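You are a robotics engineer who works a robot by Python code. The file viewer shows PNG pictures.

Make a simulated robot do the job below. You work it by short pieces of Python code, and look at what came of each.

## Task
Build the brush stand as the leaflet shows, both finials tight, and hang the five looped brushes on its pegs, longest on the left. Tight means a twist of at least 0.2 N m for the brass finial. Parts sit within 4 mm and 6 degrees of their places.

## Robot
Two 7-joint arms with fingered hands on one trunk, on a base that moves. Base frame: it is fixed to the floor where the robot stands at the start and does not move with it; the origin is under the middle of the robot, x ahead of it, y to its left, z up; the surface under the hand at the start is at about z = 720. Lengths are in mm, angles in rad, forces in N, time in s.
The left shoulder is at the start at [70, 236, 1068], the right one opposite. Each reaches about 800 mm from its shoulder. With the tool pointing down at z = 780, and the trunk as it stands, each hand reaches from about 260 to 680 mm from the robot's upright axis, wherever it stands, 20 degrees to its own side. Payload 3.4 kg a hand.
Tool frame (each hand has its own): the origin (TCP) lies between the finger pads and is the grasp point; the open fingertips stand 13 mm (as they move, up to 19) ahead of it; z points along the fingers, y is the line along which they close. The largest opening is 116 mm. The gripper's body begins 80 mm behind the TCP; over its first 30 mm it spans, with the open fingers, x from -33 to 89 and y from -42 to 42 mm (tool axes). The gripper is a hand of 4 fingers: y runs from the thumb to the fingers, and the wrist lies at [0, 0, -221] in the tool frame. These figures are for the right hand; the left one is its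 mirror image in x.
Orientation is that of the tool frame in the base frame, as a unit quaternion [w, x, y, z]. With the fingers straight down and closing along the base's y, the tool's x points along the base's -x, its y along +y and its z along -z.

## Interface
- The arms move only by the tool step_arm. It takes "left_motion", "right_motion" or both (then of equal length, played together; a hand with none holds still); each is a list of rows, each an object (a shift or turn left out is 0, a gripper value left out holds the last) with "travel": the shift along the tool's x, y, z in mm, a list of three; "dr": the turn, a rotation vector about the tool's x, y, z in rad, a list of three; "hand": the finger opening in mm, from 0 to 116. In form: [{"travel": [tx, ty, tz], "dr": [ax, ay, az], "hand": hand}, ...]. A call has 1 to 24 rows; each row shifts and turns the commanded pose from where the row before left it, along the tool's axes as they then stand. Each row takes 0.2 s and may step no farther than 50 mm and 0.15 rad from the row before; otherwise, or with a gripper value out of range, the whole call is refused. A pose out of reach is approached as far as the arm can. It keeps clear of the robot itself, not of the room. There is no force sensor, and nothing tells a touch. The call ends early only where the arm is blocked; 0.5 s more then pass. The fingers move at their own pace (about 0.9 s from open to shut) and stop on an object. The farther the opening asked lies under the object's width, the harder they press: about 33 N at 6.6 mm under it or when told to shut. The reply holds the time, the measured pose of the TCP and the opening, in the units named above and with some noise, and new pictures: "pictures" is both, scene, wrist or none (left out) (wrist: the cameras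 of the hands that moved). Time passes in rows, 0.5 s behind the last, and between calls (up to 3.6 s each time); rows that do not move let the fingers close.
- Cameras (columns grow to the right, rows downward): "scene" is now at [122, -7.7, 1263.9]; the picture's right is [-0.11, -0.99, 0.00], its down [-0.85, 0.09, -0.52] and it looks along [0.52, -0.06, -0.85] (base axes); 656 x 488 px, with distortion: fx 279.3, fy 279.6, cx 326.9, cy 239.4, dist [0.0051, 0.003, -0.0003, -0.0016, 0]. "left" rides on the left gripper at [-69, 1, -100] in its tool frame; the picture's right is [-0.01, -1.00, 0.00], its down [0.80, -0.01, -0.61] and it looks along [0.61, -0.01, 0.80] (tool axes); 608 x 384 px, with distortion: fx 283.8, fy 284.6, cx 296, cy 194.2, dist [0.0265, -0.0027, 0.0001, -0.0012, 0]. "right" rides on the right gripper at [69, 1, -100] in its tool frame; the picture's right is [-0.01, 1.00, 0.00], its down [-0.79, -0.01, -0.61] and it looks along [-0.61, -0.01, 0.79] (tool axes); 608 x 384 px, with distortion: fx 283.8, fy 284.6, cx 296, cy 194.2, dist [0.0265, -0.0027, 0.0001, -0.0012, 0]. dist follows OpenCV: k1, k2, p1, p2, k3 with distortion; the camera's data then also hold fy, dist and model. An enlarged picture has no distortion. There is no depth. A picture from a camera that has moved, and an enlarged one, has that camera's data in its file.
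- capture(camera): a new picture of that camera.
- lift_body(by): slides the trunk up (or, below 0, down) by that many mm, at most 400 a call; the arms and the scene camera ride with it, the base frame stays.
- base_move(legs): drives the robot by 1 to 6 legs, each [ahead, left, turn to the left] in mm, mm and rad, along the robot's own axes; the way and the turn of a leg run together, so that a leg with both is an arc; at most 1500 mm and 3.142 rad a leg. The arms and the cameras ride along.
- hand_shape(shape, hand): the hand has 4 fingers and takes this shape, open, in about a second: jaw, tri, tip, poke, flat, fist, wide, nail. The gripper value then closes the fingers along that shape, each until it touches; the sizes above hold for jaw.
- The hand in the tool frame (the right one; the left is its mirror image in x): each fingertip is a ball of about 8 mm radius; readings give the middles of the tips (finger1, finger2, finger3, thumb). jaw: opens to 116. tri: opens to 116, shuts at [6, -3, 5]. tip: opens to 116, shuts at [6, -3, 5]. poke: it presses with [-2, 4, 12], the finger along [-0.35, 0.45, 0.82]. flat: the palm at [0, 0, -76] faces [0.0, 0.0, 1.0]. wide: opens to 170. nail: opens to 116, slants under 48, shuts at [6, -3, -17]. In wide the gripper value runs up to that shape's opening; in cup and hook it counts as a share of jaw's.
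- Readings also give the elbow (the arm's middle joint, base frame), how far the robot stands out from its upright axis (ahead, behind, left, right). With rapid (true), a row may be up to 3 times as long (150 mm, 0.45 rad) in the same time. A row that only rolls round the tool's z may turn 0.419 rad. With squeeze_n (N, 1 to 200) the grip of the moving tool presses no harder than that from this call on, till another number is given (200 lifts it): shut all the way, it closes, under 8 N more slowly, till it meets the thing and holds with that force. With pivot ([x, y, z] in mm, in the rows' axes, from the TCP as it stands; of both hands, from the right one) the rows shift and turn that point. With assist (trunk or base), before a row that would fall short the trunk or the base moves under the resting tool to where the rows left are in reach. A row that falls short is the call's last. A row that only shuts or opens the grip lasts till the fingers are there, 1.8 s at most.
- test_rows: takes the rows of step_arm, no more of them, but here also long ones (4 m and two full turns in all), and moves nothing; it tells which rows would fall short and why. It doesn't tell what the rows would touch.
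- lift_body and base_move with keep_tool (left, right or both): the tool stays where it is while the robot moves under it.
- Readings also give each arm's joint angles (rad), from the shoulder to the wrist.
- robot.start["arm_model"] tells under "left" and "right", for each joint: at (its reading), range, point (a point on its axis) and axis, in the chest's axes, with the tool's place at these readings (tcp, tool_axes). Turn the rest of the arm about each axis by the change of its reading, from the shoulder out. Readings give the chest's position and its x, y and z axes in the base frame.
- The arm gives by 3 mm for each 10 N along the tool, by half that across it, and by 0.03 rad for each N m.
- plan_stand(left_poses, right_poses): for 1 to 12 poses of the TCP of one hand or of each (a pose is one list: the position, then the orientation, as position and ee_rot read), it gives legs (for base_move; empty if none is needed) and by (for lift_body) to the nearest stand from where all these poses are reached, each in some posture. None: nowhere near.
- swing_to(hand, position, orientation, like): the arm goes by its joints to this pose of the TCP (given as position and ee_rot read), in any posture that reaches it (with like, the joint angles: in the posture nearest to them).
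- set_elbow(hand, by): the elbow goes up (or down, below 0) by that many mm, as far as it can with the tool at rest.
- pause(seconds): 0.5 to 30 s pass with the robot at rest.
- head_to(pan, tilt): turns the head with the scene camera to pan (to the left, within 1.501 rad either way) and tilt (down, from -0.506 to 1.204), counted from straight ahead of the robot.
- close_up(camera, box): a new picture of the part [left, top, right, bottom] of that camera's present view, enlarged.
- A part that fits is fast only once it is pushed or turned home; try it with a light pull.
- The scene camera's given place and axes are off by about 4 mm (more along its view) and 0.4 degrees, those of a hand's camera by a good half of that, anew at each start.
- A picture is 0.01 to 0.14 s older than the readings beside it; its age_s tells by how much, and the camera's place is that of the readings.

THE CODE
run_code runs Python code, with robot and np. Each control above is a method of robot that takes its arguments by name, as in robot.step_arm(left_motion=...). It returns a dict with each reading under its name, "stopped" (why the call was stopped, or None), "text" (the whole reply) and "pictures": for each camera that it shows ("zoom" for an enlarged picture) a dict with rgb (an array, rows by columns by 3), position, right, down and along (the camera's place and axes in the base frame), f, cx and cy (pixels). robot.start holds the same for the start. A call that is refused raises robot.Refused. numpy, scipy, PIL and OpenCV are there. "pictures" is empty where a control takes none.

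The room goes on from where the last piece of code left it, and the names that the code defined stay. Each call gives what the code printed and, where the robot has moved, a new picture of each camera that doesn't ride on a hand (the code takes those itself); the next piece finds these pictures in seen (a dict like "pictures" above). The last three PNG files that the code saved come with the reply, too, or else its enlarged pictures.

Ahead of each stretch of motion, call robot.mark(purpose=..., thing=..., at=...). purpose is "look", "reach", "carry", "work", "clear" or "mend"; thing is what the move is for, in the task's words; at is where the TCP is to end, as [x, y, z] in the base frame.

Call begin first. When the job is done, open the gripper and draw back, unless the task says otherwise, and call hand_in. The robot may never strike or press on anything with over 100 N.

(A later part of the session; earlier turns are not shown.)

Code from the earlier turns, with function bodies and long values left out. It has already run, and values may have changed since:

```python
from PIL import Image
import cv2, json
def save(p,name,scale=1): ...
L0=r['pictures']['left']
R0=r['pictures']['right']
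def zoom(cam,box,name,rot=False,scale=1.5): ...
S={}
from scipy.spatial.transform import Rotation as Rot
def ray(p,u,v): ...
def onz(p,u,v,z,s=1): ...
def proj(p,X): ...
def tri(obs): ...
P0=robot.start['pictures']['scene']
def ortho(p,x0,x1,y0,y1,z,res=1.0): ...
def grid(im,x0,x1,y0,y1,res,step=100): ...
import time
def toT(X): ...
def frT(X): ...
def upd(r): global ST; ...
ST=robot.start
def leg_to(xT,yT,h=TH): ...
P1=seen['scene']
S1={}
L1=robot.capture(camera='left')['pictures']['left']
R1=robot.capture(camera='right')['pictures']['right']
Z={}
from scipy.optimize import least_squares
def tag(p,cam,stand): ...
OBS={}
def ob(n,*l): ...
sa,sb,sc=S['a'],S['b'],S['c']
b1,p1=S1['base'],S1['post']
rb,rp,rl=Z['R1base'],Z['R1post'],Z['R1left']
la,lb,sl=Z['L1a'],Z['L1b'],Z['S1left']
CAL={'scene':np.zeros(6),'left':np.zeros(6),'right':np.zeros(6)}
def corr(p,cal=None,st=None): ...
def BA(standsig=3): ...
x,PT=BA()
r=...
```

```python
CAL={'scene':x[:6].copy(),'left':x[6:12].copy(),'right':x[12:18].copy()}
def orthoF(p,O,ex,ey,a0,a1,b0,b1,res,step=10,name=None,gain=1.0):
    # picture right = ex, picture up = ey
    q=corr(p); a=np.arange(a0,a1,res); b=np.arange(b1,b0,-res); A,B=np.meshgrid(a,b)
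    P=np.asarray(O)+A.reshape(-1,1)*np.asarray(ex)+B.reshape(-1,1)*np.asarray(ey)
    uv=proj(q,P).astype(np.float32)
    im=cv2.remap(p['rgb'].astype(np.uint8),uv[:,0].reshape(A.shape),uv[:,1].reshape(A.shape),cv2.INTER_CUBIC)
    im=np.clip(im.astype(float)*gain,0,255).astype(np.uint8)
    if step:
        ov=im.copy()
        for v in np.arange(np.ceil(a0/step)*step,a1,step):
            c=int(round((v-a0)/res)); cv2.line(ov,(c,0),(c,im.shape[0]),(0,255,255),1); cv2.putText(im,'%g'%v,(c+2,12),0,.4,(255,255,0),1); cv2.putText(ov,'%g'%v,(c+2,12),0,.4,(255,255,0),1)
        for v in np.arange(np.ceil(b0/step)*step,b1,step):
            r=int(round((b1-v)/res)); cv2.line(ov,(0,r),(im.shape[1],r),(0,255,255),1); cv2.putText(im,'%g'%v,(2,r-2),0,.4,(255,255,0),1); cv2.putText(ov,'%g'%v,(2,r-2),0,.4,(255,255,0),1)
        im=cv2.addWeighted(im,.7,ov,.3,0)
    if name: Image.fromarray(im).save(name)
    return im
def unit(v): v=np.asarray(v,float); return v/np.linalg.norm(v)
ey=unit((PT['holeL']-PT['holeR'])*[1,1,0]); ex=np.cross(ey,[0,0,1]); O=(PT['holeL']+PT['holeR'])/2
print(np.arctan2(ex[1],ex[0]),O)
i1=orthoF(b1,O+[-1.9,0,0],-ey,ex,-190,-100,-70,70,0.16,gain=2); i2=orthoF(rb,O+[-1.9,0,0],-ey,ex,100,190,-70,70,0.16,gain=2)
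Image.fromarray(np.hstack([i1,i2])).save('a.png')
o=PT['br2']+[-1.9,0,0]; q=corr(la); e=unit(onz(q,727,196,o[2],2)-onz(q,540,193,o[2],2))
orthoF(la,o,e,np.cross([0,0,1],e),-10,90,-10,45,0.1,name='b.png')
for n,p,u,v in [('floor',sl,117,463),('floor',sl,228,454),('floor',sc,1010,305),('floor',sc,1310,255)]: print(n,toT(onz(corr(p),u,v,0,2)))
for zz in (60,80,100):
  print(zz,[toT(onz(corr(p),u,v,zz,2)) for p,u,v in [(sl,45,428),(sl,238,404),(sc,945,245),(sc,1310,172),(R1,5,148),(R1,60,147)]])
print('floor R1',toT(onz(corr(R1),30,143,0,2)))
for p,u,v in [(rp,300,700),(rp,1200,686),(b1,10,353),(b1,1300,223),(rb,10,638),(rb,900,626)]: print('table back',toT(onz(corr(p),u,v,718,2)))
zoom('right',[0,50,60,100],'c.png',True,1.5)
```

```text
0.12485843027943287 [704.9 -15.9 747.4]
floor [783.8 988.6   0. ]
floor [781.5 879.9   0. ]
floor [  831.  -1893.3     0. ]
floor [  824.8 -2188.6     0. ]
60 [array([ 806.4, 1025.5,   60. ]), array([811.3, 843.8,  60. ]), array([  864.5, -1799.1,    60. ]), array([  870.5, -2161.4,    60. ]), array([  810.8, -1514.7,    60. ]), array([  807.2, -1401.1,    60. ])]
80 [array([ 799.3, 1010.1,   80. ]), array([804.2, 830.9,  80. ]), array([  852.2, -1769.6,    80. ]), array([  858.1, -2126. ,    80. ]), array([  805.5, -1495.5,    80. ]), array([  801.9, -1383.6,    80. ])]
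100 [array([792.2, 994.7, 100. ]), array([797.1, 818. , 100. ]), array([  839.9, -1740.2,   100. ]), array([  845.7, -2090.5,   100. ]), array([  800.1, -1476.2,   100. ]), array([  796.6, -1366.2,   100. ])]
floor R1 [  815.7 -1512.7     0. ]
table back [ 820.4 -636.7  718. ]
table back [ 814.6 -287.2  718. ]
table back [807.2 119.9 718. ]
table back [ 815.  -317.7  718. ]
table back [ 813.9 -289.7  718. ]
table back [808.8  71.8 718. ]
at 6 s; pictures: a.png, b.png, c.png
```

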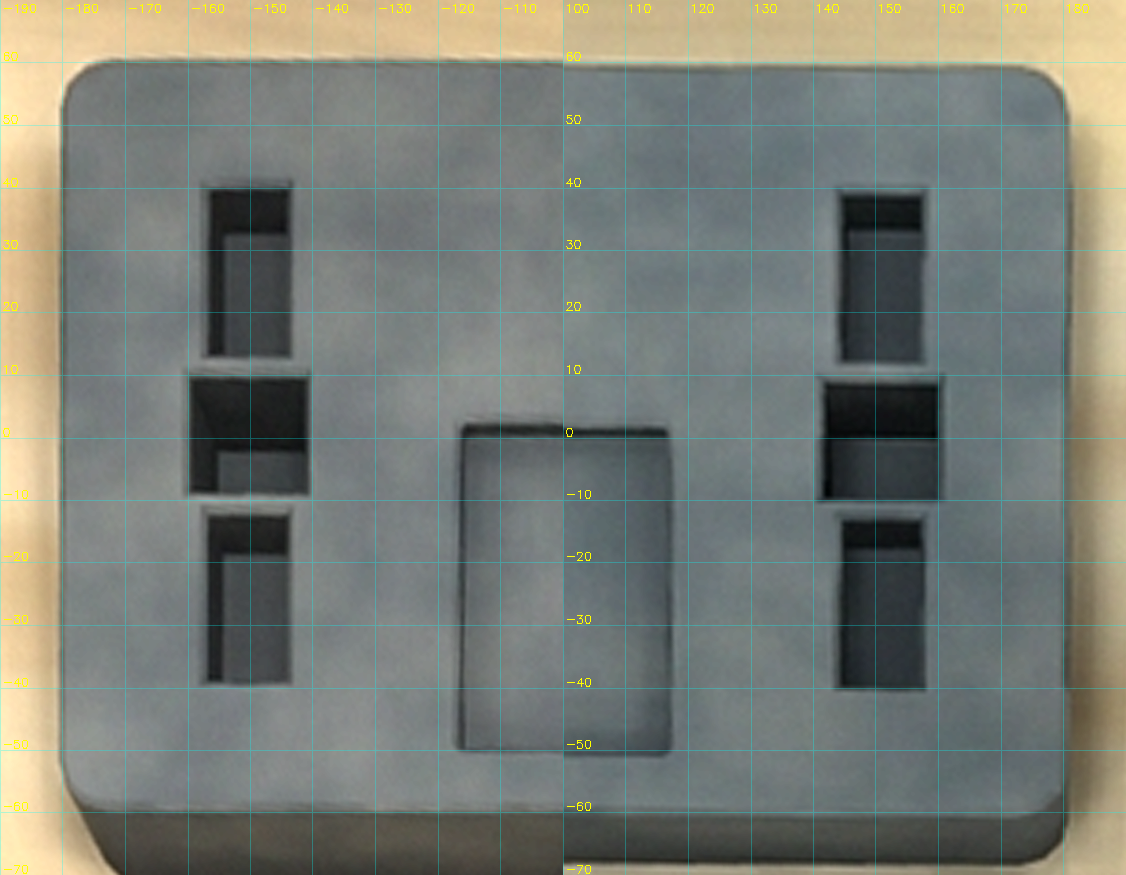

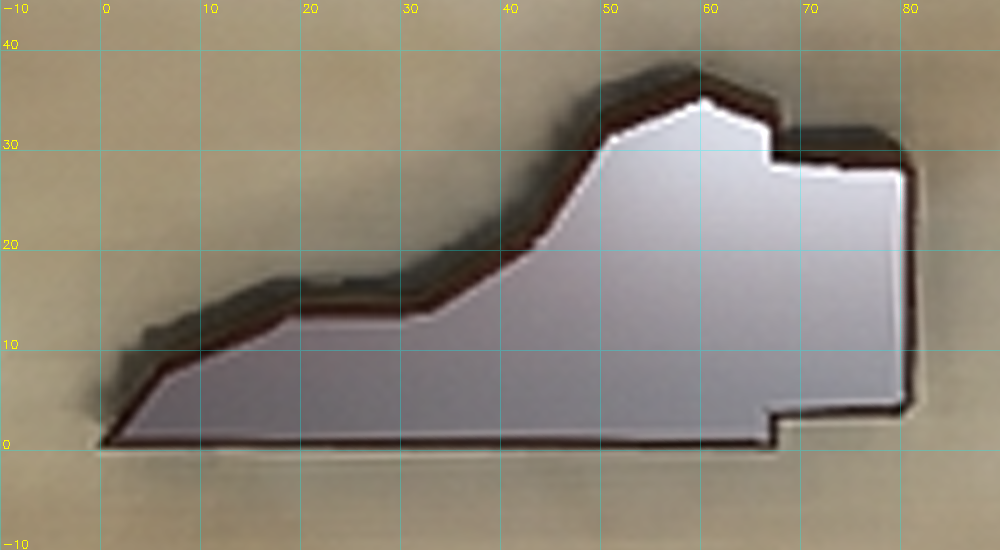

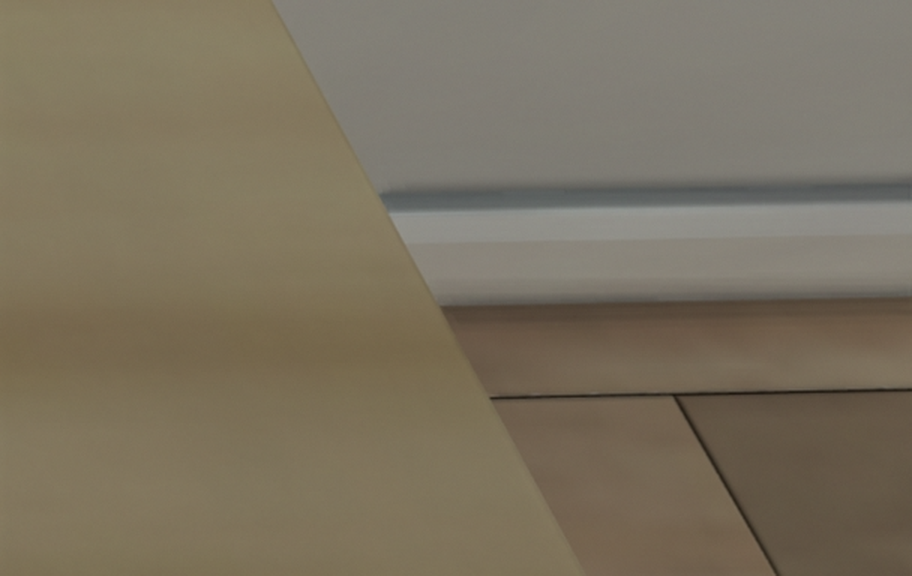

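```python
# column position in the robot frame
def torobot(p,st):
    q=corr(p); ax=np.array(st['chest axes'])[0]; h=np.arctan2(ax[1],ax[0]); R=Rot.from_euler('z',-h).as_matrix(); c=np.array(st['chest position'])*[1,1,0]
    q=dict(q); q['position']=R@(q['position']-c)
    for k in ['right','down','along']: q[k]=R@q[k]
    return q
a0=torobot(L0,robot.start); a1=torobot(L1,ST)
print(tri([(a0,690,467,2),(a1,682,411,2)]),tri([(a0,755,467,2),(a1,738,411,2)]))
for u,v in [(650,503),(810,505),(667,640),(805,625),(645,680)]:
    o,d=ray(a1,u/2,v/2); print(u,v,[(o+d*(x-o[0])/d[0]).round() for x in (-100,-50,0,50)])
AM=robot.start['arm_model']
def quat2R(q): return Rot.from_quat([q[1],q[2],q[3],q[0]]).as_matrix()
def R2quat(R): q=Rot.from_matrix(R).as_quat(); return [float(q[3]),float(q[0]),float(q[1]),float(q[2])]
def rv(v): return Rot.from_rotvec(v).as_matrix()
def rod(a,t):
    K=np.array([[0,-a[2],a[1]],[a[2],0,-a[0]],[-a[1],a[0],0]]); return np.eye(3)+np.sin(t)*K+(1-np.cos(t))*K@K
KM={h:dict(at=np.array(AM[h]['at']),pt=np.array(AM[h]['point']),ax=np.array([unit(a) for a in AM[h]['axis']]),rng=np.array(AM[h]['range']),tcp=np.array(AM[h]['tcp']),R=Rot.from_matrix(np.array(AM[h]['tool_axes']).T).as_matrix()) for h in AM}
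def fk(h,q):
    m=KM[h]; R=np.eye(3); t=np.zeros(3); P=[];A=[]
    for i in range(7):
        P.append(R@m['pt'][i]+t); A.append(R@m['ax'][i])
        Ri=rod(m['ax'][i],q[i]-m['at'][i]); t=t+R@(m['pt'][i]-Ri@m['pt'][i]); R=R@Ri
    return R@m['tcp']+t,R@m['R'],np.array(P),np.array(A)
def chest(st=None):
    st=st or ST; return np.array(st['chest position']),Rot.from_matrix(np.array(st['chest axes']).T).as_matrix()
def pose(h,st=None):
    st=st or ST; return np.array(st[h+'_position']),quat2R(st[h+'_ee_rot'])
for h in ['left','right']:
    c,Rc=chest(); p,R,P,A=fk(h,ST[h+'_joint angles']); print(h,c+Rc@p,pose(h)[0],c+Rc@P[3],ST[h+'_elbow'])
r=robot.test_rows(left_motion=[{'travel':[0,0,200]}]); print(r)
```

```text
(array([-680.1, -114.5,  -49.4]), [4.3, 4.3]) (array([-678.9, -302.9,  -50.5]), [0.96, 0.96])
650 503 [array([-100.,  101.,  857.]), array([-50., 108., 901.]), array([  0., 115., 945.]), array([ 50., 123., 989.])]
810 505 [array([-100., -124.,  858.]), array([-50., -98., 902.]), array([  0., -73., 946.]), array([ 50., -47., 990.])]
667 640 [array([-100.,   98., 1057.]), array([ -50.,  106., 1085.]), array([   0.,  113., 1112.]), array([  50.,  121., 1140.])]
805 625 [array([-100.,  -63., 1038.]), array([ -50.,  -42., 1067.]), array([   0.,  -22., 1096.]), array([  50.,   -1., 1125.])]
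645 680 [array([-100.,  127., 1101.]), array([ -50.,  132., 1125.]), array([   0.,  137., 1149.]), array([  50.,  142., 1173.])]
left [ 601.1  162.8 1297.4] [ 602.6  163.  1295.4] [ 410.2  358.  1382.4] [412.1, 359.9, 1382.8]
right [ 559.1 -222.  1249.7] [ 561.9 -220.7 1247.4] [ 480.6 -482.8 1334.3] [478.9, -480.5, 1333.8]
{'stopped': None, 'text': 'every row is in reach\nleft fingertips at the last pose, as now bent (base frame): [[615.0, 231.0, 1090.0], [577.0, 227.0, 1090.0], [592.0, 95.0, 1090.0], [629.0, 100.0, 1090.0]]', 'every row is in reach': '', 'left fingertips at the last pose, as now bent (base frame)': [[615.0, 231.0, 1090.0], [577.0, 227.0, 1090.0], [592.0, 95.0, 1090.0], [629.0, 100.0, 1090.0]], 'pictures': {}}
at 6 s; pictures: scene
```

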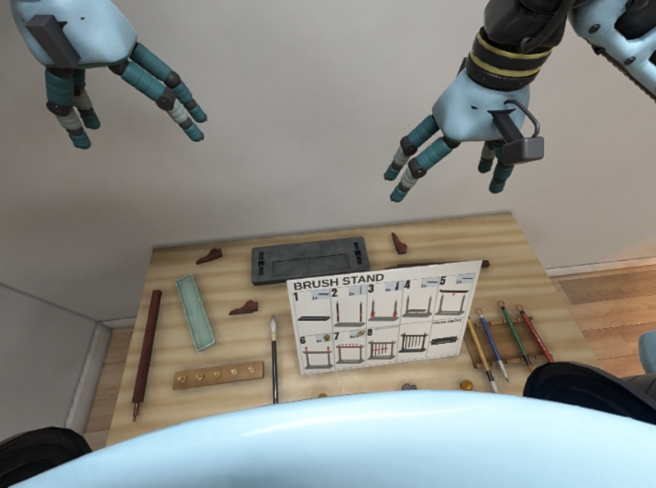

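```python
za=tag(zoom('scene',[370,0,656,215],'a.png',False,2),'scene',1)
zb=tag(zoom('scene',[0,0,220,160],'b.png',False,2),'scene',1)
def overlay(p,pts,name,scale=2,segs=(),rad=3,col=(255,0,0),gain=1.0,crop=None):
    im=np.array(Image.fromarray(p['rgb'].astype(np.uint8)).resize((int(p['rgb'].shape[1]*scale),int(p['rgb'].shape[0]*scale)),Image.LANCZOS))
    im=np.clip(im*float(gain),0,255).astype(np.uint8)
    q=corr(p); f=lambda X:((proj(q,X)+.5)*scale-.5)
    for X in pts:
        u=f(X)[0]; cv2.circle(im,(int(round(u[0]*16)),int(round(u[1]*16))),rad*16,col,1,cv2.LINE_AA,4)
    for A,B in segs:
        if min((np.asarray(A)-q['position'])@q['along'],(np.asarray(B)-q['position'])@q['along'])<10: continue
        a,b=f(A)[0],f(B)[0]; cv2.line(im,tuple(int(round(t*16)) for t in a),tuple(int(round(t*16)) for t in b),(0,255,0),1,cv2.LINE_AA,4)
    if crop is not None: im=im[crop[1]:crop[3],crop[0]:crop[2]]
    if name: Image.fromarray(im).save(name)
    return im
def circ(C,a,b,r,n=24):
    t=np.linspace(0,2*np.pi,n+1); P=np.asarray(C)+r*(np.outer(np.cos(t),a)+np.outer(np.sin(t),b)); return list(zip(P[:-1],P[1:]))
def ball(p,C,r):
    d=unit(np.asarray(C)-corr(p)['position']); a=unit(np.cross(d,[0.1,0.2,1])); return circ(C,a,np.cross(d,a),r)
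for h,z,n in [('right',za,'a.png'),('left',zb,'b.png')]:
    p,R=pose(h); sg=[]
    for t in ST[h+'_fingertips']: sg+=ball(z,p+R@t,8)
    for zz in (-140,-170,-221): sg+=circ(p+R@[0,0,zz],R[:,0],R[:,1],35)
    overlay(z,[p,p+R@[69*(1 if h=='right' else -1),1,-100]],n,2,sg)
p,R=pose('left'); sg=[]
for t in ST['left_fingertips']: sg+=ball(L1,p+R@t,8)
overlay(L1,[p],'c.png',2,sg)
```

```text
at 6 s; pictures: a.png, b.png, c.png
```

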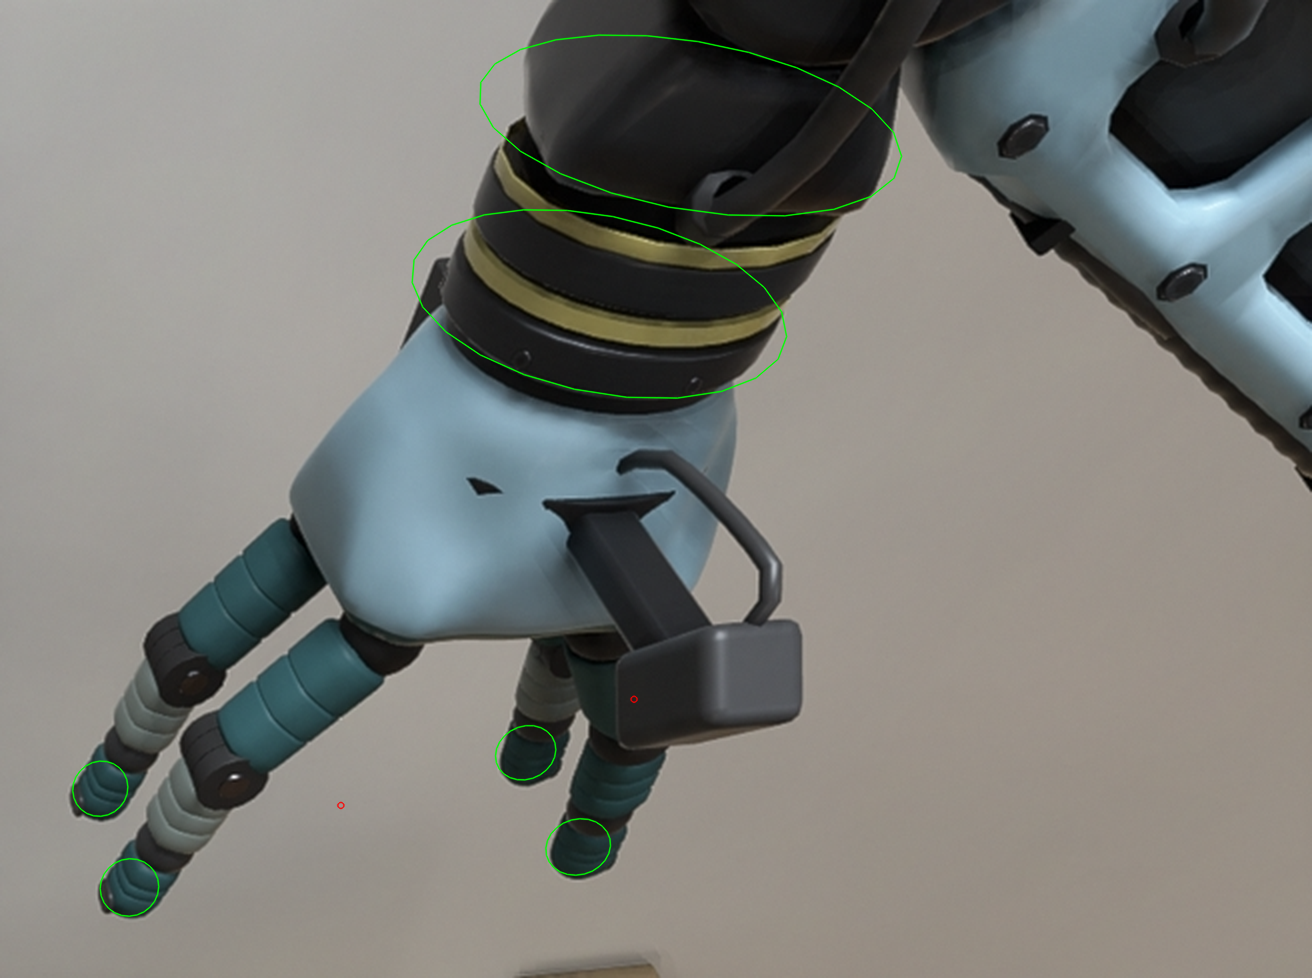

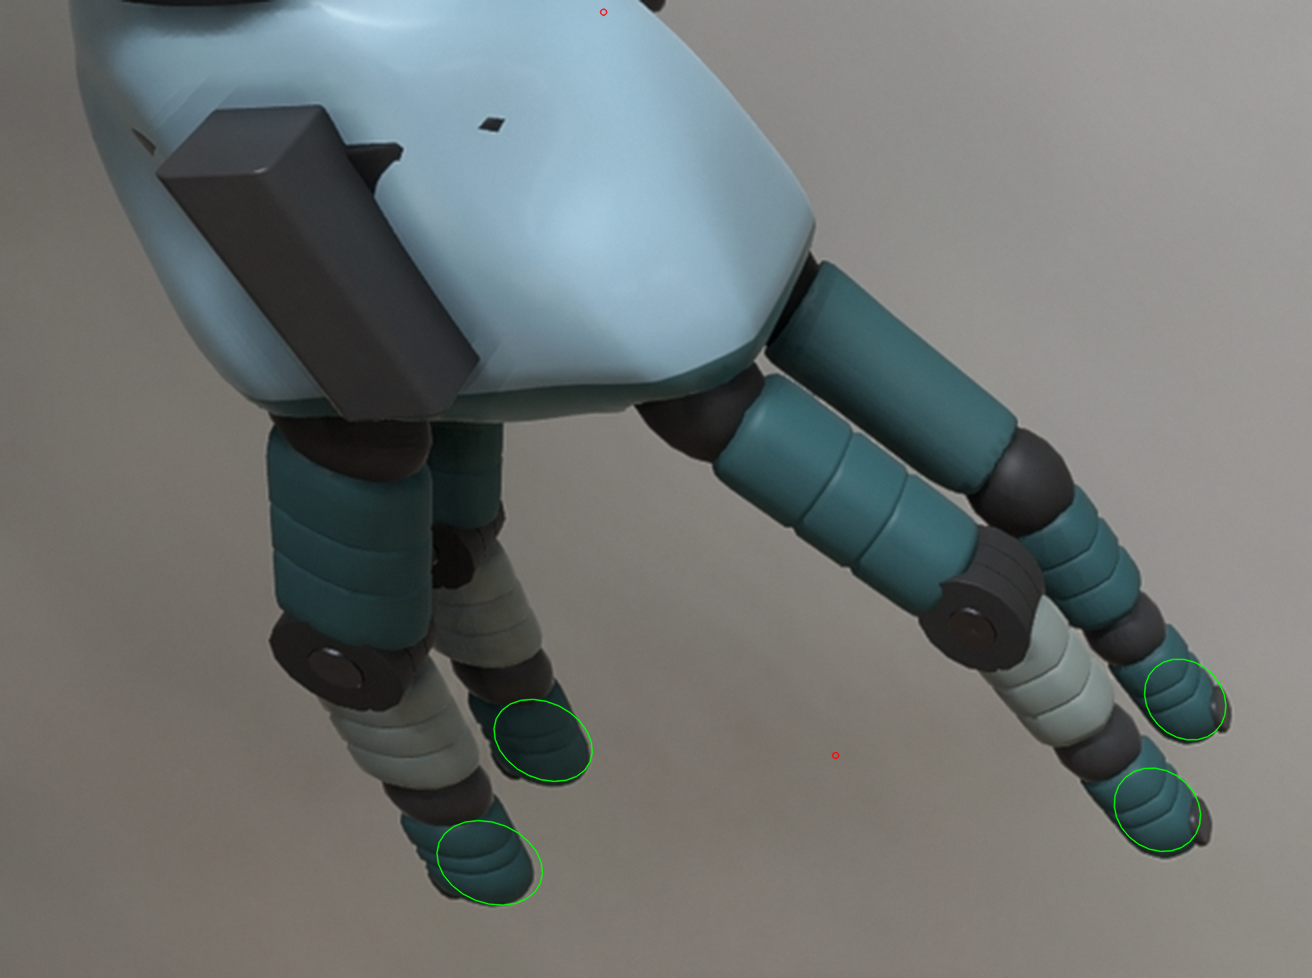

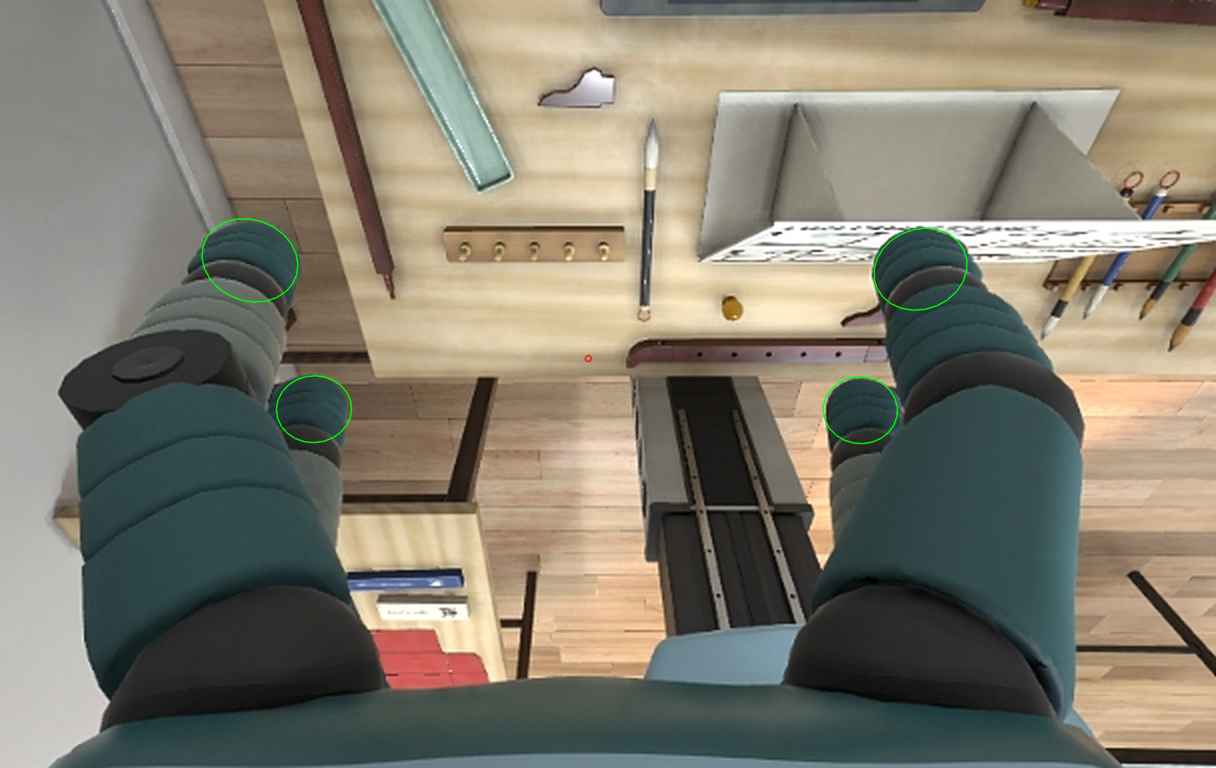

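```python
HB=0.1249; OB=np.array([703.0,-15.9,0]); RB=rv([0,0,HB])
def toB(X): return (np.asarray(X,float)-OB)@RB
def frB(X): return np.asarray(X,float)@RB.T+OB
def frame(z,y=None,x=None):
    z=unit(z)
    if y is not None: y=np.asarray(y,float); y=unit(y-z*(y@z)); return np.stack([np.cross(y,z),y,z],1)
    x=np.asarray(x,float); x=unit(x-z*(x@z)); return np.stack([x,np.cross(z,x),z],1)
SG={'right':1,'left':-1}
def framec(h,z,cam): return frame(z,x=SG[h]*np.asarray(cam,float))
def rlog(R): return Rot.from_matrix(R).as_rotvec()
def ik(h,p,R,q0,it=60,pull=None):
    m=KM[h]; q=np.array(q0,float); lo,hi=m['rng'][:,0],m['rng'][:,1]
    for k in range(it):
        pp,RR,P,A=fk(h,q); e=np.concatenate([(p-pp)/300,rlog(R@RR.T)])
        if np.linalg.norm(e)<5e-4: return q,True
        J=np.vstack([np.cross(A,pp-P).T/300,A.T]); w=np.ones(7)
        for _ in range(3):
            Jw=J*w; dq=w*(Jw.T@np.linalg.solve(Jw@Jw.T+1e-3*np.eye(6),e))
            bad=((q>=hi-1e-6)&(dq>0))|((q<=lo+1e-6)&(dq<0))
            if not bad.any(): break
            w[bad]=0
        n=np.abs(dq).max(); q=np.clip(q+dq*min(1,0.4/(n+1e-9)),lo,hi)
    return q,False
def standB(x,y,z,dh=0): return np.array([x,y,z],float),rv([0,0,dh])
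def curstand():
    c,Rc=chest(); return toB(c),RB.T@Rc
def segd2(P,a,b):
    a=np.array(a,float);b=np.array(b,float); t=np.clip((P-a)@(b-a)/((b-a)@(b-a)),0,1); return np.linalg.norm(P-a-t[:,None]*(b-a),axis=1)
def leafd(P):
    Q=np.stack([P[:,0]-0.012*(P[:,1]-53),P[:,2]],1); V=[(-323,718),(-170,988),(-136,718)]
    d=np.min([segd2(Q,V[i],V[(i+1)%3]) for i in range(3)],0)
    ins=np.all([((V[(i+1)%3][0]-V[i][0])*(Q[:,1]-V[i][1])-(V[(i+1)%3][1]-V[i][1])*(Q[:,0]-V[i][0]))<=0 for i in range(3)],0)
    d=np.where(ins,0,d); dy=np.maximum(0,np.maximum(P[:,1]-55,-369-P[:,1])); return np.hypot(d,dy)
def boxd(P,lo,hi): return np.linalg.norm(np.maximum(0,np.maximum(np.array(lo)-P,P-np.array(hi))),axis=1)
BOX={'base':([-60,-180,718],[60,180,748])}
def handsph(h,gap):
    s=SG[h]; L=[]; g=gap/2+8
    for x in (-19,19):
        for sy in (-1,1):
            L+=[(x,sy*g,5,8),(x,sy*(g*0.9+6),-18,9.5),(x,sy*(g*0.55+22),-42,11.5),(x,sy*(g*0.25+26),-62,10),(x*.9,sy*27,-91,16),(x*.8,sy*22,-108,18)]
    L+=[(0,0,-135,33),(0,0,-165,33),(0,0,-195,35),(s*75,0,-108,20),(s*50,0,-110,12),(-s*48,0,-110,13),(-s*58,0,-125,13)]
    return np.array(L,float)
def clear(h,p,R,q,stand,gap=40,skip=()):
    H=handsph(h,gap); P=p+H[:,:3]@R.T; r=H[:,3]; nm=['hand']*len(P)
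    if q is not None:
        _,_,J,_=fk(h,q); J=stand[0]+J@stand[1].T
        t=np.linspace(0,1,9)[:,None]; P=np.vstack([P,J[5]+t*(J[3]-J[5]),J[3]+t*(J[1]-J[3])]); r=np.concatenate([r,np.linspace(42,55,9),np.full(9,58.)]); nm+=['fore']*9+['upper']*9
    D={'wall':112-P[:,0]-r,'leaf':leafd(P)-r,'table':P[:,2]-718-r}
    for k,(lo,hi) in BOX.items(): D[k]=boxd(P,lo,hi)-r
    return {k:(round(float(d.min())),nm[int(d.argmin())]) for k,d in D.items() if k not in skip}
rng=np.random.default_rng(0)
def sols(h,p,R,stand,n=30):
    pc=stand[1].T@(p-stand[0]); Rc=stand[1].T@R; out=[]; m=KM[h]
    for i in range(n):
        q0=np.clip(m['at']+rng.normal(0,[.6,.5,.8,.4,1.5,1.2,2.]),m['rng'][:,0],m['rng'][:,1])
        q,ok=ik(h,pc,Rc,q0)
        if ok: out.append(q)
    return out
def show(h,p,R,stand,gap=40,n=30,k=4,skip=('table',)):
    p=np.asarray(p,float); S_=sols(h,p,R,stand,n); print(h,p,len(S_),'solutions')
    el=lambda q:stand[0]+stand[1]@fk(h,q)[2][3]
    S_.sort(key=lambda q:el(q)[2])
    for q in ([S_[int(i)] for i in np.linspace(0,len(S_)-1,min(k,len(S_)))] if S_ else []):
        print('  ',np.round(q,2).tolist(),'elbow',el(q).round(),clear(h,p,R,q,stand,gap,skip))
print(curstand())
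for n in ['p1sl','p1sr','p1bl','p1br','p2bf','p2bb','p2sb','br1','br2','br3','br4','leafTL','leafTR','rh2','peg2','btip','bloop']: print(n,toB(PT[n]-[1.9,0,0]))
for stand in [curstand(),standB(-460,0,1220)]:
    print('STAND',stand[0])
    show('left',[-150,458,727],framec('left',[0,0,-1],[-1,0,0]),stand)
    show('left',[0,150,830],framec('left',[0,-1,0],[0,0,1]),stand)
    show('right',[-70,-450,727],framec('right',[0,0,-1],[0,1,0]),stand)
    show('right',[0,-150,830],framec('right',[0,1,0],[0,0,1]),stand)
```

```text
(array([-525. ,    6.8, 1320.3]), array([[ 1.,  0.,  0.],
       [-0.,  1.,  0.],
       [-0., -0.,  1.]]))
p1sl [-331.   462.   734.8]
p1sr [-331.6  443.9  731.9]
p1bl [-41.2 471.1 732.7]
p1br [-42.  452.8 733.6]
p2bf [ -87.5 -553.7  738.6]
p2bb [ -69.6 -556.2  736.4]
p2sb [ -52.1 -268.3  742.6]
br1 [ 36.1 358.6 728.3]
br2 [-140.1  247.5  728.4]
br3 [-416.7 -152.6  724.4]
br4 [  73.1 -282.7  730.5]
leafTL [-171.2   53.2  984.9]
leafTR [-176.  -367.   985.7]
rh2 [-454.5  -56.8  735.3]
peg2 [-295.5  260.3  761.5]
btip [-152.   122.7  723.6]
bloop [-398.3  120.2  722.7]
STAND [-525.     6.8 1320.3]
left [-150.  458.  727.] 15 solutions
   [0.33, -0.01, 0.93, 1.06, 2.86, 1.26, 0.77] elbow [-350.  261. 1067.] {'wall': (191, 'hand'), 'leaf': (228, 'upper'), 'base': (240, 'hand')}
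   [0.23, 0.86, -0.72, 1.06, -2.08, 0.94, 1.58] elbow [-388.  436. 1138.] {'wall': (191, 'hand'), 'leaf': (354, 'hand'), 'base': (240, 'hand')}
   [0.95, 0.95, -2.04, 1.06, -1.39, 0.55, 1.68] elbow [-314.  448. 1205.] {'wall': (191, 'hand'), 'leaf': (354, 'hand'), 'base': (240, 'hand')}
   [1.13, 0.87, -2.41, 1.06, -1.08, 0.43, 1.6] elbow [-288.  436. 1219.] {'wall': (191, 'hand'), 'leaf': (354, 'fore'), 'base': (240, 'hand')}
left [  0. 150. 830.] 0 solutions
right [ -70. -450.  727.] 0 solutions
right [   0. -150.  830.] 0 solutions
STAND [-460.    0. 1220.]
left [-150.  458.  727.] 16 solutions
   [-0.0, 1.39, -0.76, 1.69, -1.91, 0.86, 1.89] elbow [-372.  502. 1153.] {'wall': (191, 'hand'), 'leaf': (313, 'upper'), 'base': (240, 'hand')}
   [0.62, 1.44, -1.46, 1.69, -1.84, 0.77, 1.93] elbow [-353.  504. 1171.] {'wall': (191, 'hand'), 'leaf': (313, 'upper'), 'base': (240, 'hand')}
   [1.14, 1.43, -2.03, 1.69, -1.8, 0.71, 1.95] elbow [-340.  503. 1182.] {'wall': (191, 'hand'), 'leaf': (313, 'upper'), 'base': (240, 'hand')}
   [1.6, 1.36, -2.57, 1.69, -1.73, 0.62, 1.98] elbow [-319.  500. 1199.] {'wall': (191, 'hand'), 'leaf': (313, 'upper'), 'base': (240, 'hand')}
left [  0. 150. 830.] 9 solutions
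   [0.6, 0.48, -0.91, 0.57, -0.58, 1.59, 2.51] elbow [-235.  343. 1022.] {'wall': (63, 'hand'), 'leaf': (140, 'hand'), 'base': (53, 'hand')}
   [0.7, 0.53, -1.29, 0.57, -0.24, 1.55, 2.42] elbow [-225.  350. 1035.] {'wall': (63, 'hand'), 'leaf': (140, 'hand'), 'base': (53, 'hand')}
   [1.0, 0.46, -2.33, 0.57, 0.67, 1.6, 2.19] elbow [-190.  340. 1066.] {'wall': (63, 'hand'), 'leaf': (140, 'hand'), 'base': (53, 'hand')}
   [1.04, 0.42, -2.56, 0.57, 0.87, 1.64, 2.15] elbow [-183.  332. 1070.] {'wall': (63, 'hand'), 'leaf': (140, 'hand'), 'base': (53, 'hand')}
right [ -70. -450.  727.] 19 solutions
   [0.35, -0.1, 0.87, 1.43, 2.81, 1.59, 2.31] elbow [-281. -231.  969.] {'wall': (133, 'hand'), 'leaf': (-48, 'fore'), 'base': (194, 'hand')}
   [-0.0, 0.55, 0.12, 1.43, -2.6, 1.52, 2.96] elbow [-364. -382.  989.] {'wall': (133, 'hand'), 'leaf': (5, 'fore'), 'base': (194, 'hand')}
   [-0.01, 0.6, 0.07, 1.43, -2.54, 1.49, 3.0] elbow [-365. -392.  996.] {'wall': (133, 'hand'), 'leaf': (11, 'fore'), 'base': (194, 'hand')}
   [1.56, 1.07, -2.54, 1.43, -1.38, 0.6, -2.88] elbow [-248. -468. 1195.] {'wall': (133, 'hand'), 'leaf': (63, 'fore'), 'base': (194, 'hand')}
right [   0. -150.  830.] 22 solutions
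   [0.49, 0.16, 0.29, 0.57, -1.73, 1.86, 2.63] elbow [-241. -288.  997.] {'wall': (63, 'hand'), 'leaf': (-52, 'fore'), 'base': (53, 'hand')}
   [0.55, 0.44, -0.71, 0.57, -0.76, 1.62, 2.55] elbow [-239. -336. 1015.] {'wall': (63, 'hand'), 'leaf': (-52, 'fore'), 'base': (53, 'hand')}
   [0.8, 0.54, -1.62, 0.57, 0.05, 1.54, 2.35] elbow [-214. -351. 1046.] {'wall': (63, 'hand'), 'leaf': (-37, 'fore'), 'base': (53, 'hand')}
   [1.01, 0.45, -2.41, 0.57, 0.74, 1.61, 2.17] elbow [-187. -337. 1068.] {'wall': (63, 'hand'), 'leaf': (-12, 'fore'), 'base': (53, 'hand')}
at 6 s; pictures: none, as the robot has not moved
```

```python
def sub1(a,u,v):
    u=u-a*(a@u); v=v-a*(a@v); return np.arctan2(a@np.cross(u,v),u@v)
def euler3(R,a1,a2,a3):
    # R = rot(a1,t1) rot(a2,t2) rot(a3,t3)
    v=R@a3; par=a2*(a2@a3); A=a1@(a3-par); B=a1@np.cross(a2,a3); C=a1@v-a1@par; n=np.hypot(A,B); out=[]
    if abs(C)>n+1e-3: return out
    for s in (1,-1):
        t2=np.arctan2(B,A)+s*np.arccos(np.clip(C/n,-1,1)); R2=rod(a2,t2); t1=sub1(a1,R2@a3,v); R3=(rod(a1,t1)@R2).T@R
        t3=sub1(a3,a2,R3@a2); out.append(np.array([t1,t2,t3]))
    return out
def wrapin(q,rng_):
    mid=rng_.mean(1); q=(q-mid+np.pi)%(2*np.pi)-np.pi+mid; return q,min((q-rng_[:,0]).min(),(rng_[:,1]-q).min())
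def aik(h,p,R,nsw=24):
    m=KM[h]; S_=m['pt'][1]; E=m['pt'][3]; W0=m['pt'][5]; a=m['ax']
    wl=m['R'].T@(W0-m['tcp']); W=p+R@wl; d=W-S_; D=np.linalg.norm(d)
    f=W0-E; u=E-S_; par=a[3]*(a[3]@f); A=u@(f-par); B=u@np.cross(a[3],f); C=(D*D-u@u-f@f)/2-u@par; n=np.hypot(A,B)
    if abs(C)>n: return []
    out=[]
    for s in (1,-1):
        t4=np.arctan2(B,A)+s*np.arccos(C/n); q4,mg=wrapin(np.array([m['at'][3]+t4]),m['rng'][3:4])
        if mg<0 or q4[0]<0.3: continue
        R4=rod(a[3],t4); w=u+R4@f; ax=np.cross(w,d); Ra=rod(unit(ax),np.arctan2(np.linalg.norm(ax),w@d))
        for ph in np.linspace(0,2*np.pi,nsw,endpoint=False):
            Rs=rod(d/D,ph)@Ra
            for t in euler3(Rs,*a[:3]):
                qs,m1=wrapin(m['at'][:3]+t,m['rng'][:3])
                if m1<0: continue
                for tw in euler3((Rs@R4).T@R@m['R'].T,*a[4:]):
                    qw,m2=wrapin(m['at'][4:]+tw,m['rng'][4:])
                    if m2>=0: out.append(np.concatenate([qs,q4,qw]))
    return out
def solsB(h,p,R,stand,nsw=24): return aik(h,stand[1].T@(np.asarray(p,float)-stand[0]),stand[1].T@R,nsw)
def best(h,p,R,stand,gap=40,skip=('table','base'),nsw=18,only=None):
    b=(-999,None,None)
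    for q in solsB(h,p,R,stand,nsw):
        if only and not only(q): continue
        c=clear(h,np.asarray(p,float),R,q,stand,gap,skip); v=min(x[0] for x in c.values())
        if v>b[0]: b=(v,q,c)
    return b
def tl(d,toward,deg): # direction d tilted toward another
    d=unit(d); t=np.asarray(toward,float); t=unit(t-d*(d@t)); return d*np.cos(np.radians(deg))+t*np.sin(np.radians(deg))
t0=time.time()
L=230
PS={'p1pick':('left',[-41-L,455,727],framec('left',tl([0,0,-1],[1,0,0],10),[-1,0,0])),
 'p1put':('left',[0,150,726+L],framec('left',tl([0,-1,0],[0,0,-1],10),[0,0,1])),
 'p2pick':('right',[-64,-555+L,727],framec('right',tl([0,0,-1],[0,-1,0],10),[0,1,0])),
 'p2put':('right',[0,-150,726+L],framec('right',tl([0,1,0],[0,0,-1],10),[0,0,1])),
 'p2pickmid':('right',[-69,-555+150,727],framec('right',tl([0,0,-1],[0,-1,0],10),[0,1,0])),
 'p2putmid':('right',[0,-150,726+150],framec('right',tl([0,1,0],[0,0,-1],10),[0,0,1]))}
print(list(PS))
for x_ in (-460,-490):
  for y_ in (0,-100,-200):
    for z_ in (1150,1220,1290):
        st=standB(x_,y_,z_); print(x_,y_,z_,[best(h,p,R,st)[0] for h,p,R in PS.values()])
print(time.time()-t0)
```

```text
['p1pick', 'p1put', 'p2pick', 'p2put', 'p2pickmid', 'p2putmid']
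-460 0 1150 [273, 63, 8, 63, 30, 37]
-460 0 1220 [313, 63, 33, 63, 30, 63]
-460 0 1290 [335, 63, 33, 63, 30, 51]
-460 -100 1150 [230, 63, 33, 63, 30, 63]
-460 -100 1220 [275, 63, 33, 63, 30, 63]
-460 -100 1290 [327, 63, 33, 63, 30, 61]
-460 -200 1150 [218, 63, 33, 63, 30, 63]
-460 -200 1220 [264, 63, 33, 63, 30, 63]
-460 -200 1290 [297, -999, 33, 63, 30, 63]
-490 0 1150 [294, 63, 0, 63, 30, 51]
-490 0 1220 [332, 63, 25, 63, 30, 52]
-490 0 1290 [335, 63, 33, 63, 30, -999]
-490 -100 1150 [254, 63, 33, 63, 30, 54]
-490 -100 1220 [296, 63, 33, 63, 30, 57]
-490 -100 1290 [335, 63, 31, 63, 30, 37]
-490 -200 1150 [242, 63, 33, 63, 30, 63]
-490 -200 1220 [284, -999, 33, 63, 30, 63]
-490 -200 1290 [308, -999, 33, 63, 30, 45]
1.027944564819336
at 6 s; pictures: none, as the robot has not moved
```

```python
BOX['postL']=([-9,141,748],[9,159,1055]); BOX['postR']=([-9,-159,748],[9,-141,1055])
def brput(h,side,front,tau,phi=17,wf=43):
    s=-1 if front else 1; u0=np.array([s,0,0.]); w0=np.array([0,0,1.]); ph=np.radians(phi)
    u=u0*np.cos(ph)-w0*np.sin(ph); w=w0*np.cos(ph)+u0*np.sin(ph); n=np.cross(u,w)
    corner=np.array([s*38,150*side,748-7]); p=corner+u*(7-28.5)+w*(wf+14)
    return p,framec(h,tl(-n,-w,tau),w)
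def clear2(h,p,R,st,gap=30):
    b=(-999,None,None)
    for q in solsB(h,p,R,st,18):
        c=clear(h,p,R,q,st,gap,('table','base','postL','postR'))
        _,_,J,_=fk(h,q); J=st[0]+J@st[1].T; t=np.linspace(0,1,12)[:,None]; P=np.vstack([J[5]+t*(J[3]-J[5]),p+np.outer([-100,-135,-165,-195],R[:,2])]); r=np.r_[np.linspace(42,55,12),[44,33,33,35]]
        for k in ('postL','postR'): c[k]=(round((boxd(P,*BOX[k])-r).min()),'arm')
        v=min(x[0] for x in c.values())
        if v>b[0]: b=(v,q,c)
    return b
for nm,h,side,front in [('LF','left',1,True),('RR','right',-1,False),('RF','left',-1,True),('RF','right',-1,True),('LR','right',1,False),('LR','left',1,False)]:
    for tau in (20,35,50):
        p,R=brput(h,side,front,tau); res=[]
        for x_,y_,z_ in [(-465,y,z) for y in (100,0,-100,-200,-300) for z in (1150,1220,1290)]:
            res.append(max(-99,clear2(h,p,R,standB(x_,y_,z_))[0]))
        print(nm,h,tau,p,res)
```

```text
LF left 20 [-34.1 150.  801.8] [48, 48, 48, 48, 48, 48, 48, 48, -99, 48, -99, -99, -99, -99, -99]
LF left 35 [-34.1 150.  801.8] [40, 40, 40, 40, 40, 40, 40, 40, 40, 40, 40, 40, 40, -99, -99]
LF left 50 [-34.1 150.  801.8] [29, 29, 29, 29, 29, 29, 29, 29, 29, 29, 29, 29, 29, 29, 29]
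RR right 20 [  34.1 -150.   801.8] [-10, -99, -99, 14, -99, -99, 14, 14, -99, 14, 14, -99, 14, -99, -99]
RR right 35 [  34.1 -150.   801.8] [-1, -99, -99, -1, -1, -99, -1, -1, -99, -1, -1, -99, -1, -99, -99]
RR right 50 [  34.1 -150.   801.8] [-14, -14, -99, -14, -14, -99, -14, -14, -99, -14, -14, -99, -14, -99, -99]
RF left 20 [ -34.1 -150.   801.8] [40, 42, -99, 40, 40, 32, 39, 41, 32, 37, 33, 15, 17, 20, 10]
RF left 35 [ -34.1 -150.   801.8] [40, 35, 11, 40, 40, 33, 38, 36, 34, 26, 24, 28, 0, 2, 27]
RF left 50 [ -34.1 -150.   801.8] [29, 25, 14, 29, 29, 29, 29, 29, 29, 26, 29, 28, 28, 18, 19]
RF right 20 [ -34.1 -150.   801.8] [22, 21, -12, 11, -17, -99, -99, -99, -99, -99, -99, -99, -99, -99, -99]
RF right 35 [ -34.1 -150.   801.8] [35, 32, 30, 32, 29, 14, 6, -99, -99, -99, -99, -99, -99, -99, -99]
RF right 50 [ -34.1 -150.   801.8] [29, 29, 29, 29, 29, 29, 29, 29, 19, -99, -99, -99, -99, -99, -99]
LR right 20 [ 34.1 150.  801.8] [-8, 14, -99, -16, -99, -99, -99, -99, -99, -99, -99, -99, -99, -99, -99]
LR right 35 [ 34.1 150.  801.8] [-1, -1, -99, -6, -99, -99, -99, -99, -99, -99, -99, -99, -99, -99, -99]
LR right 50 [ 34.1 150.  801.8] [-14, -14, -99, -14, -99, -99, -99, -99, -99, -99, -99, -99, -99, -99, -99]
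LR left 20 [ 34.1 150.  801.8] [-99, -99, -99, -99, -99, -99, 10, -99, -99, 14, 8, -99, 14, 14, -99]
LR left 35 [ 34.1 150.  801.8] [-99, -99, -99, -99, -99, -99, -1, -99, -99, -1, -1, -99, -1, -1, -99]
LR left 50 [ 34.1 150.  801.8] [-99, -99, -99, -14, -99, -99, -14, -14, -99, -14, -14, -99, -14, -14, -99]
at 6 s; pictures: none, as the robot has not moved
```

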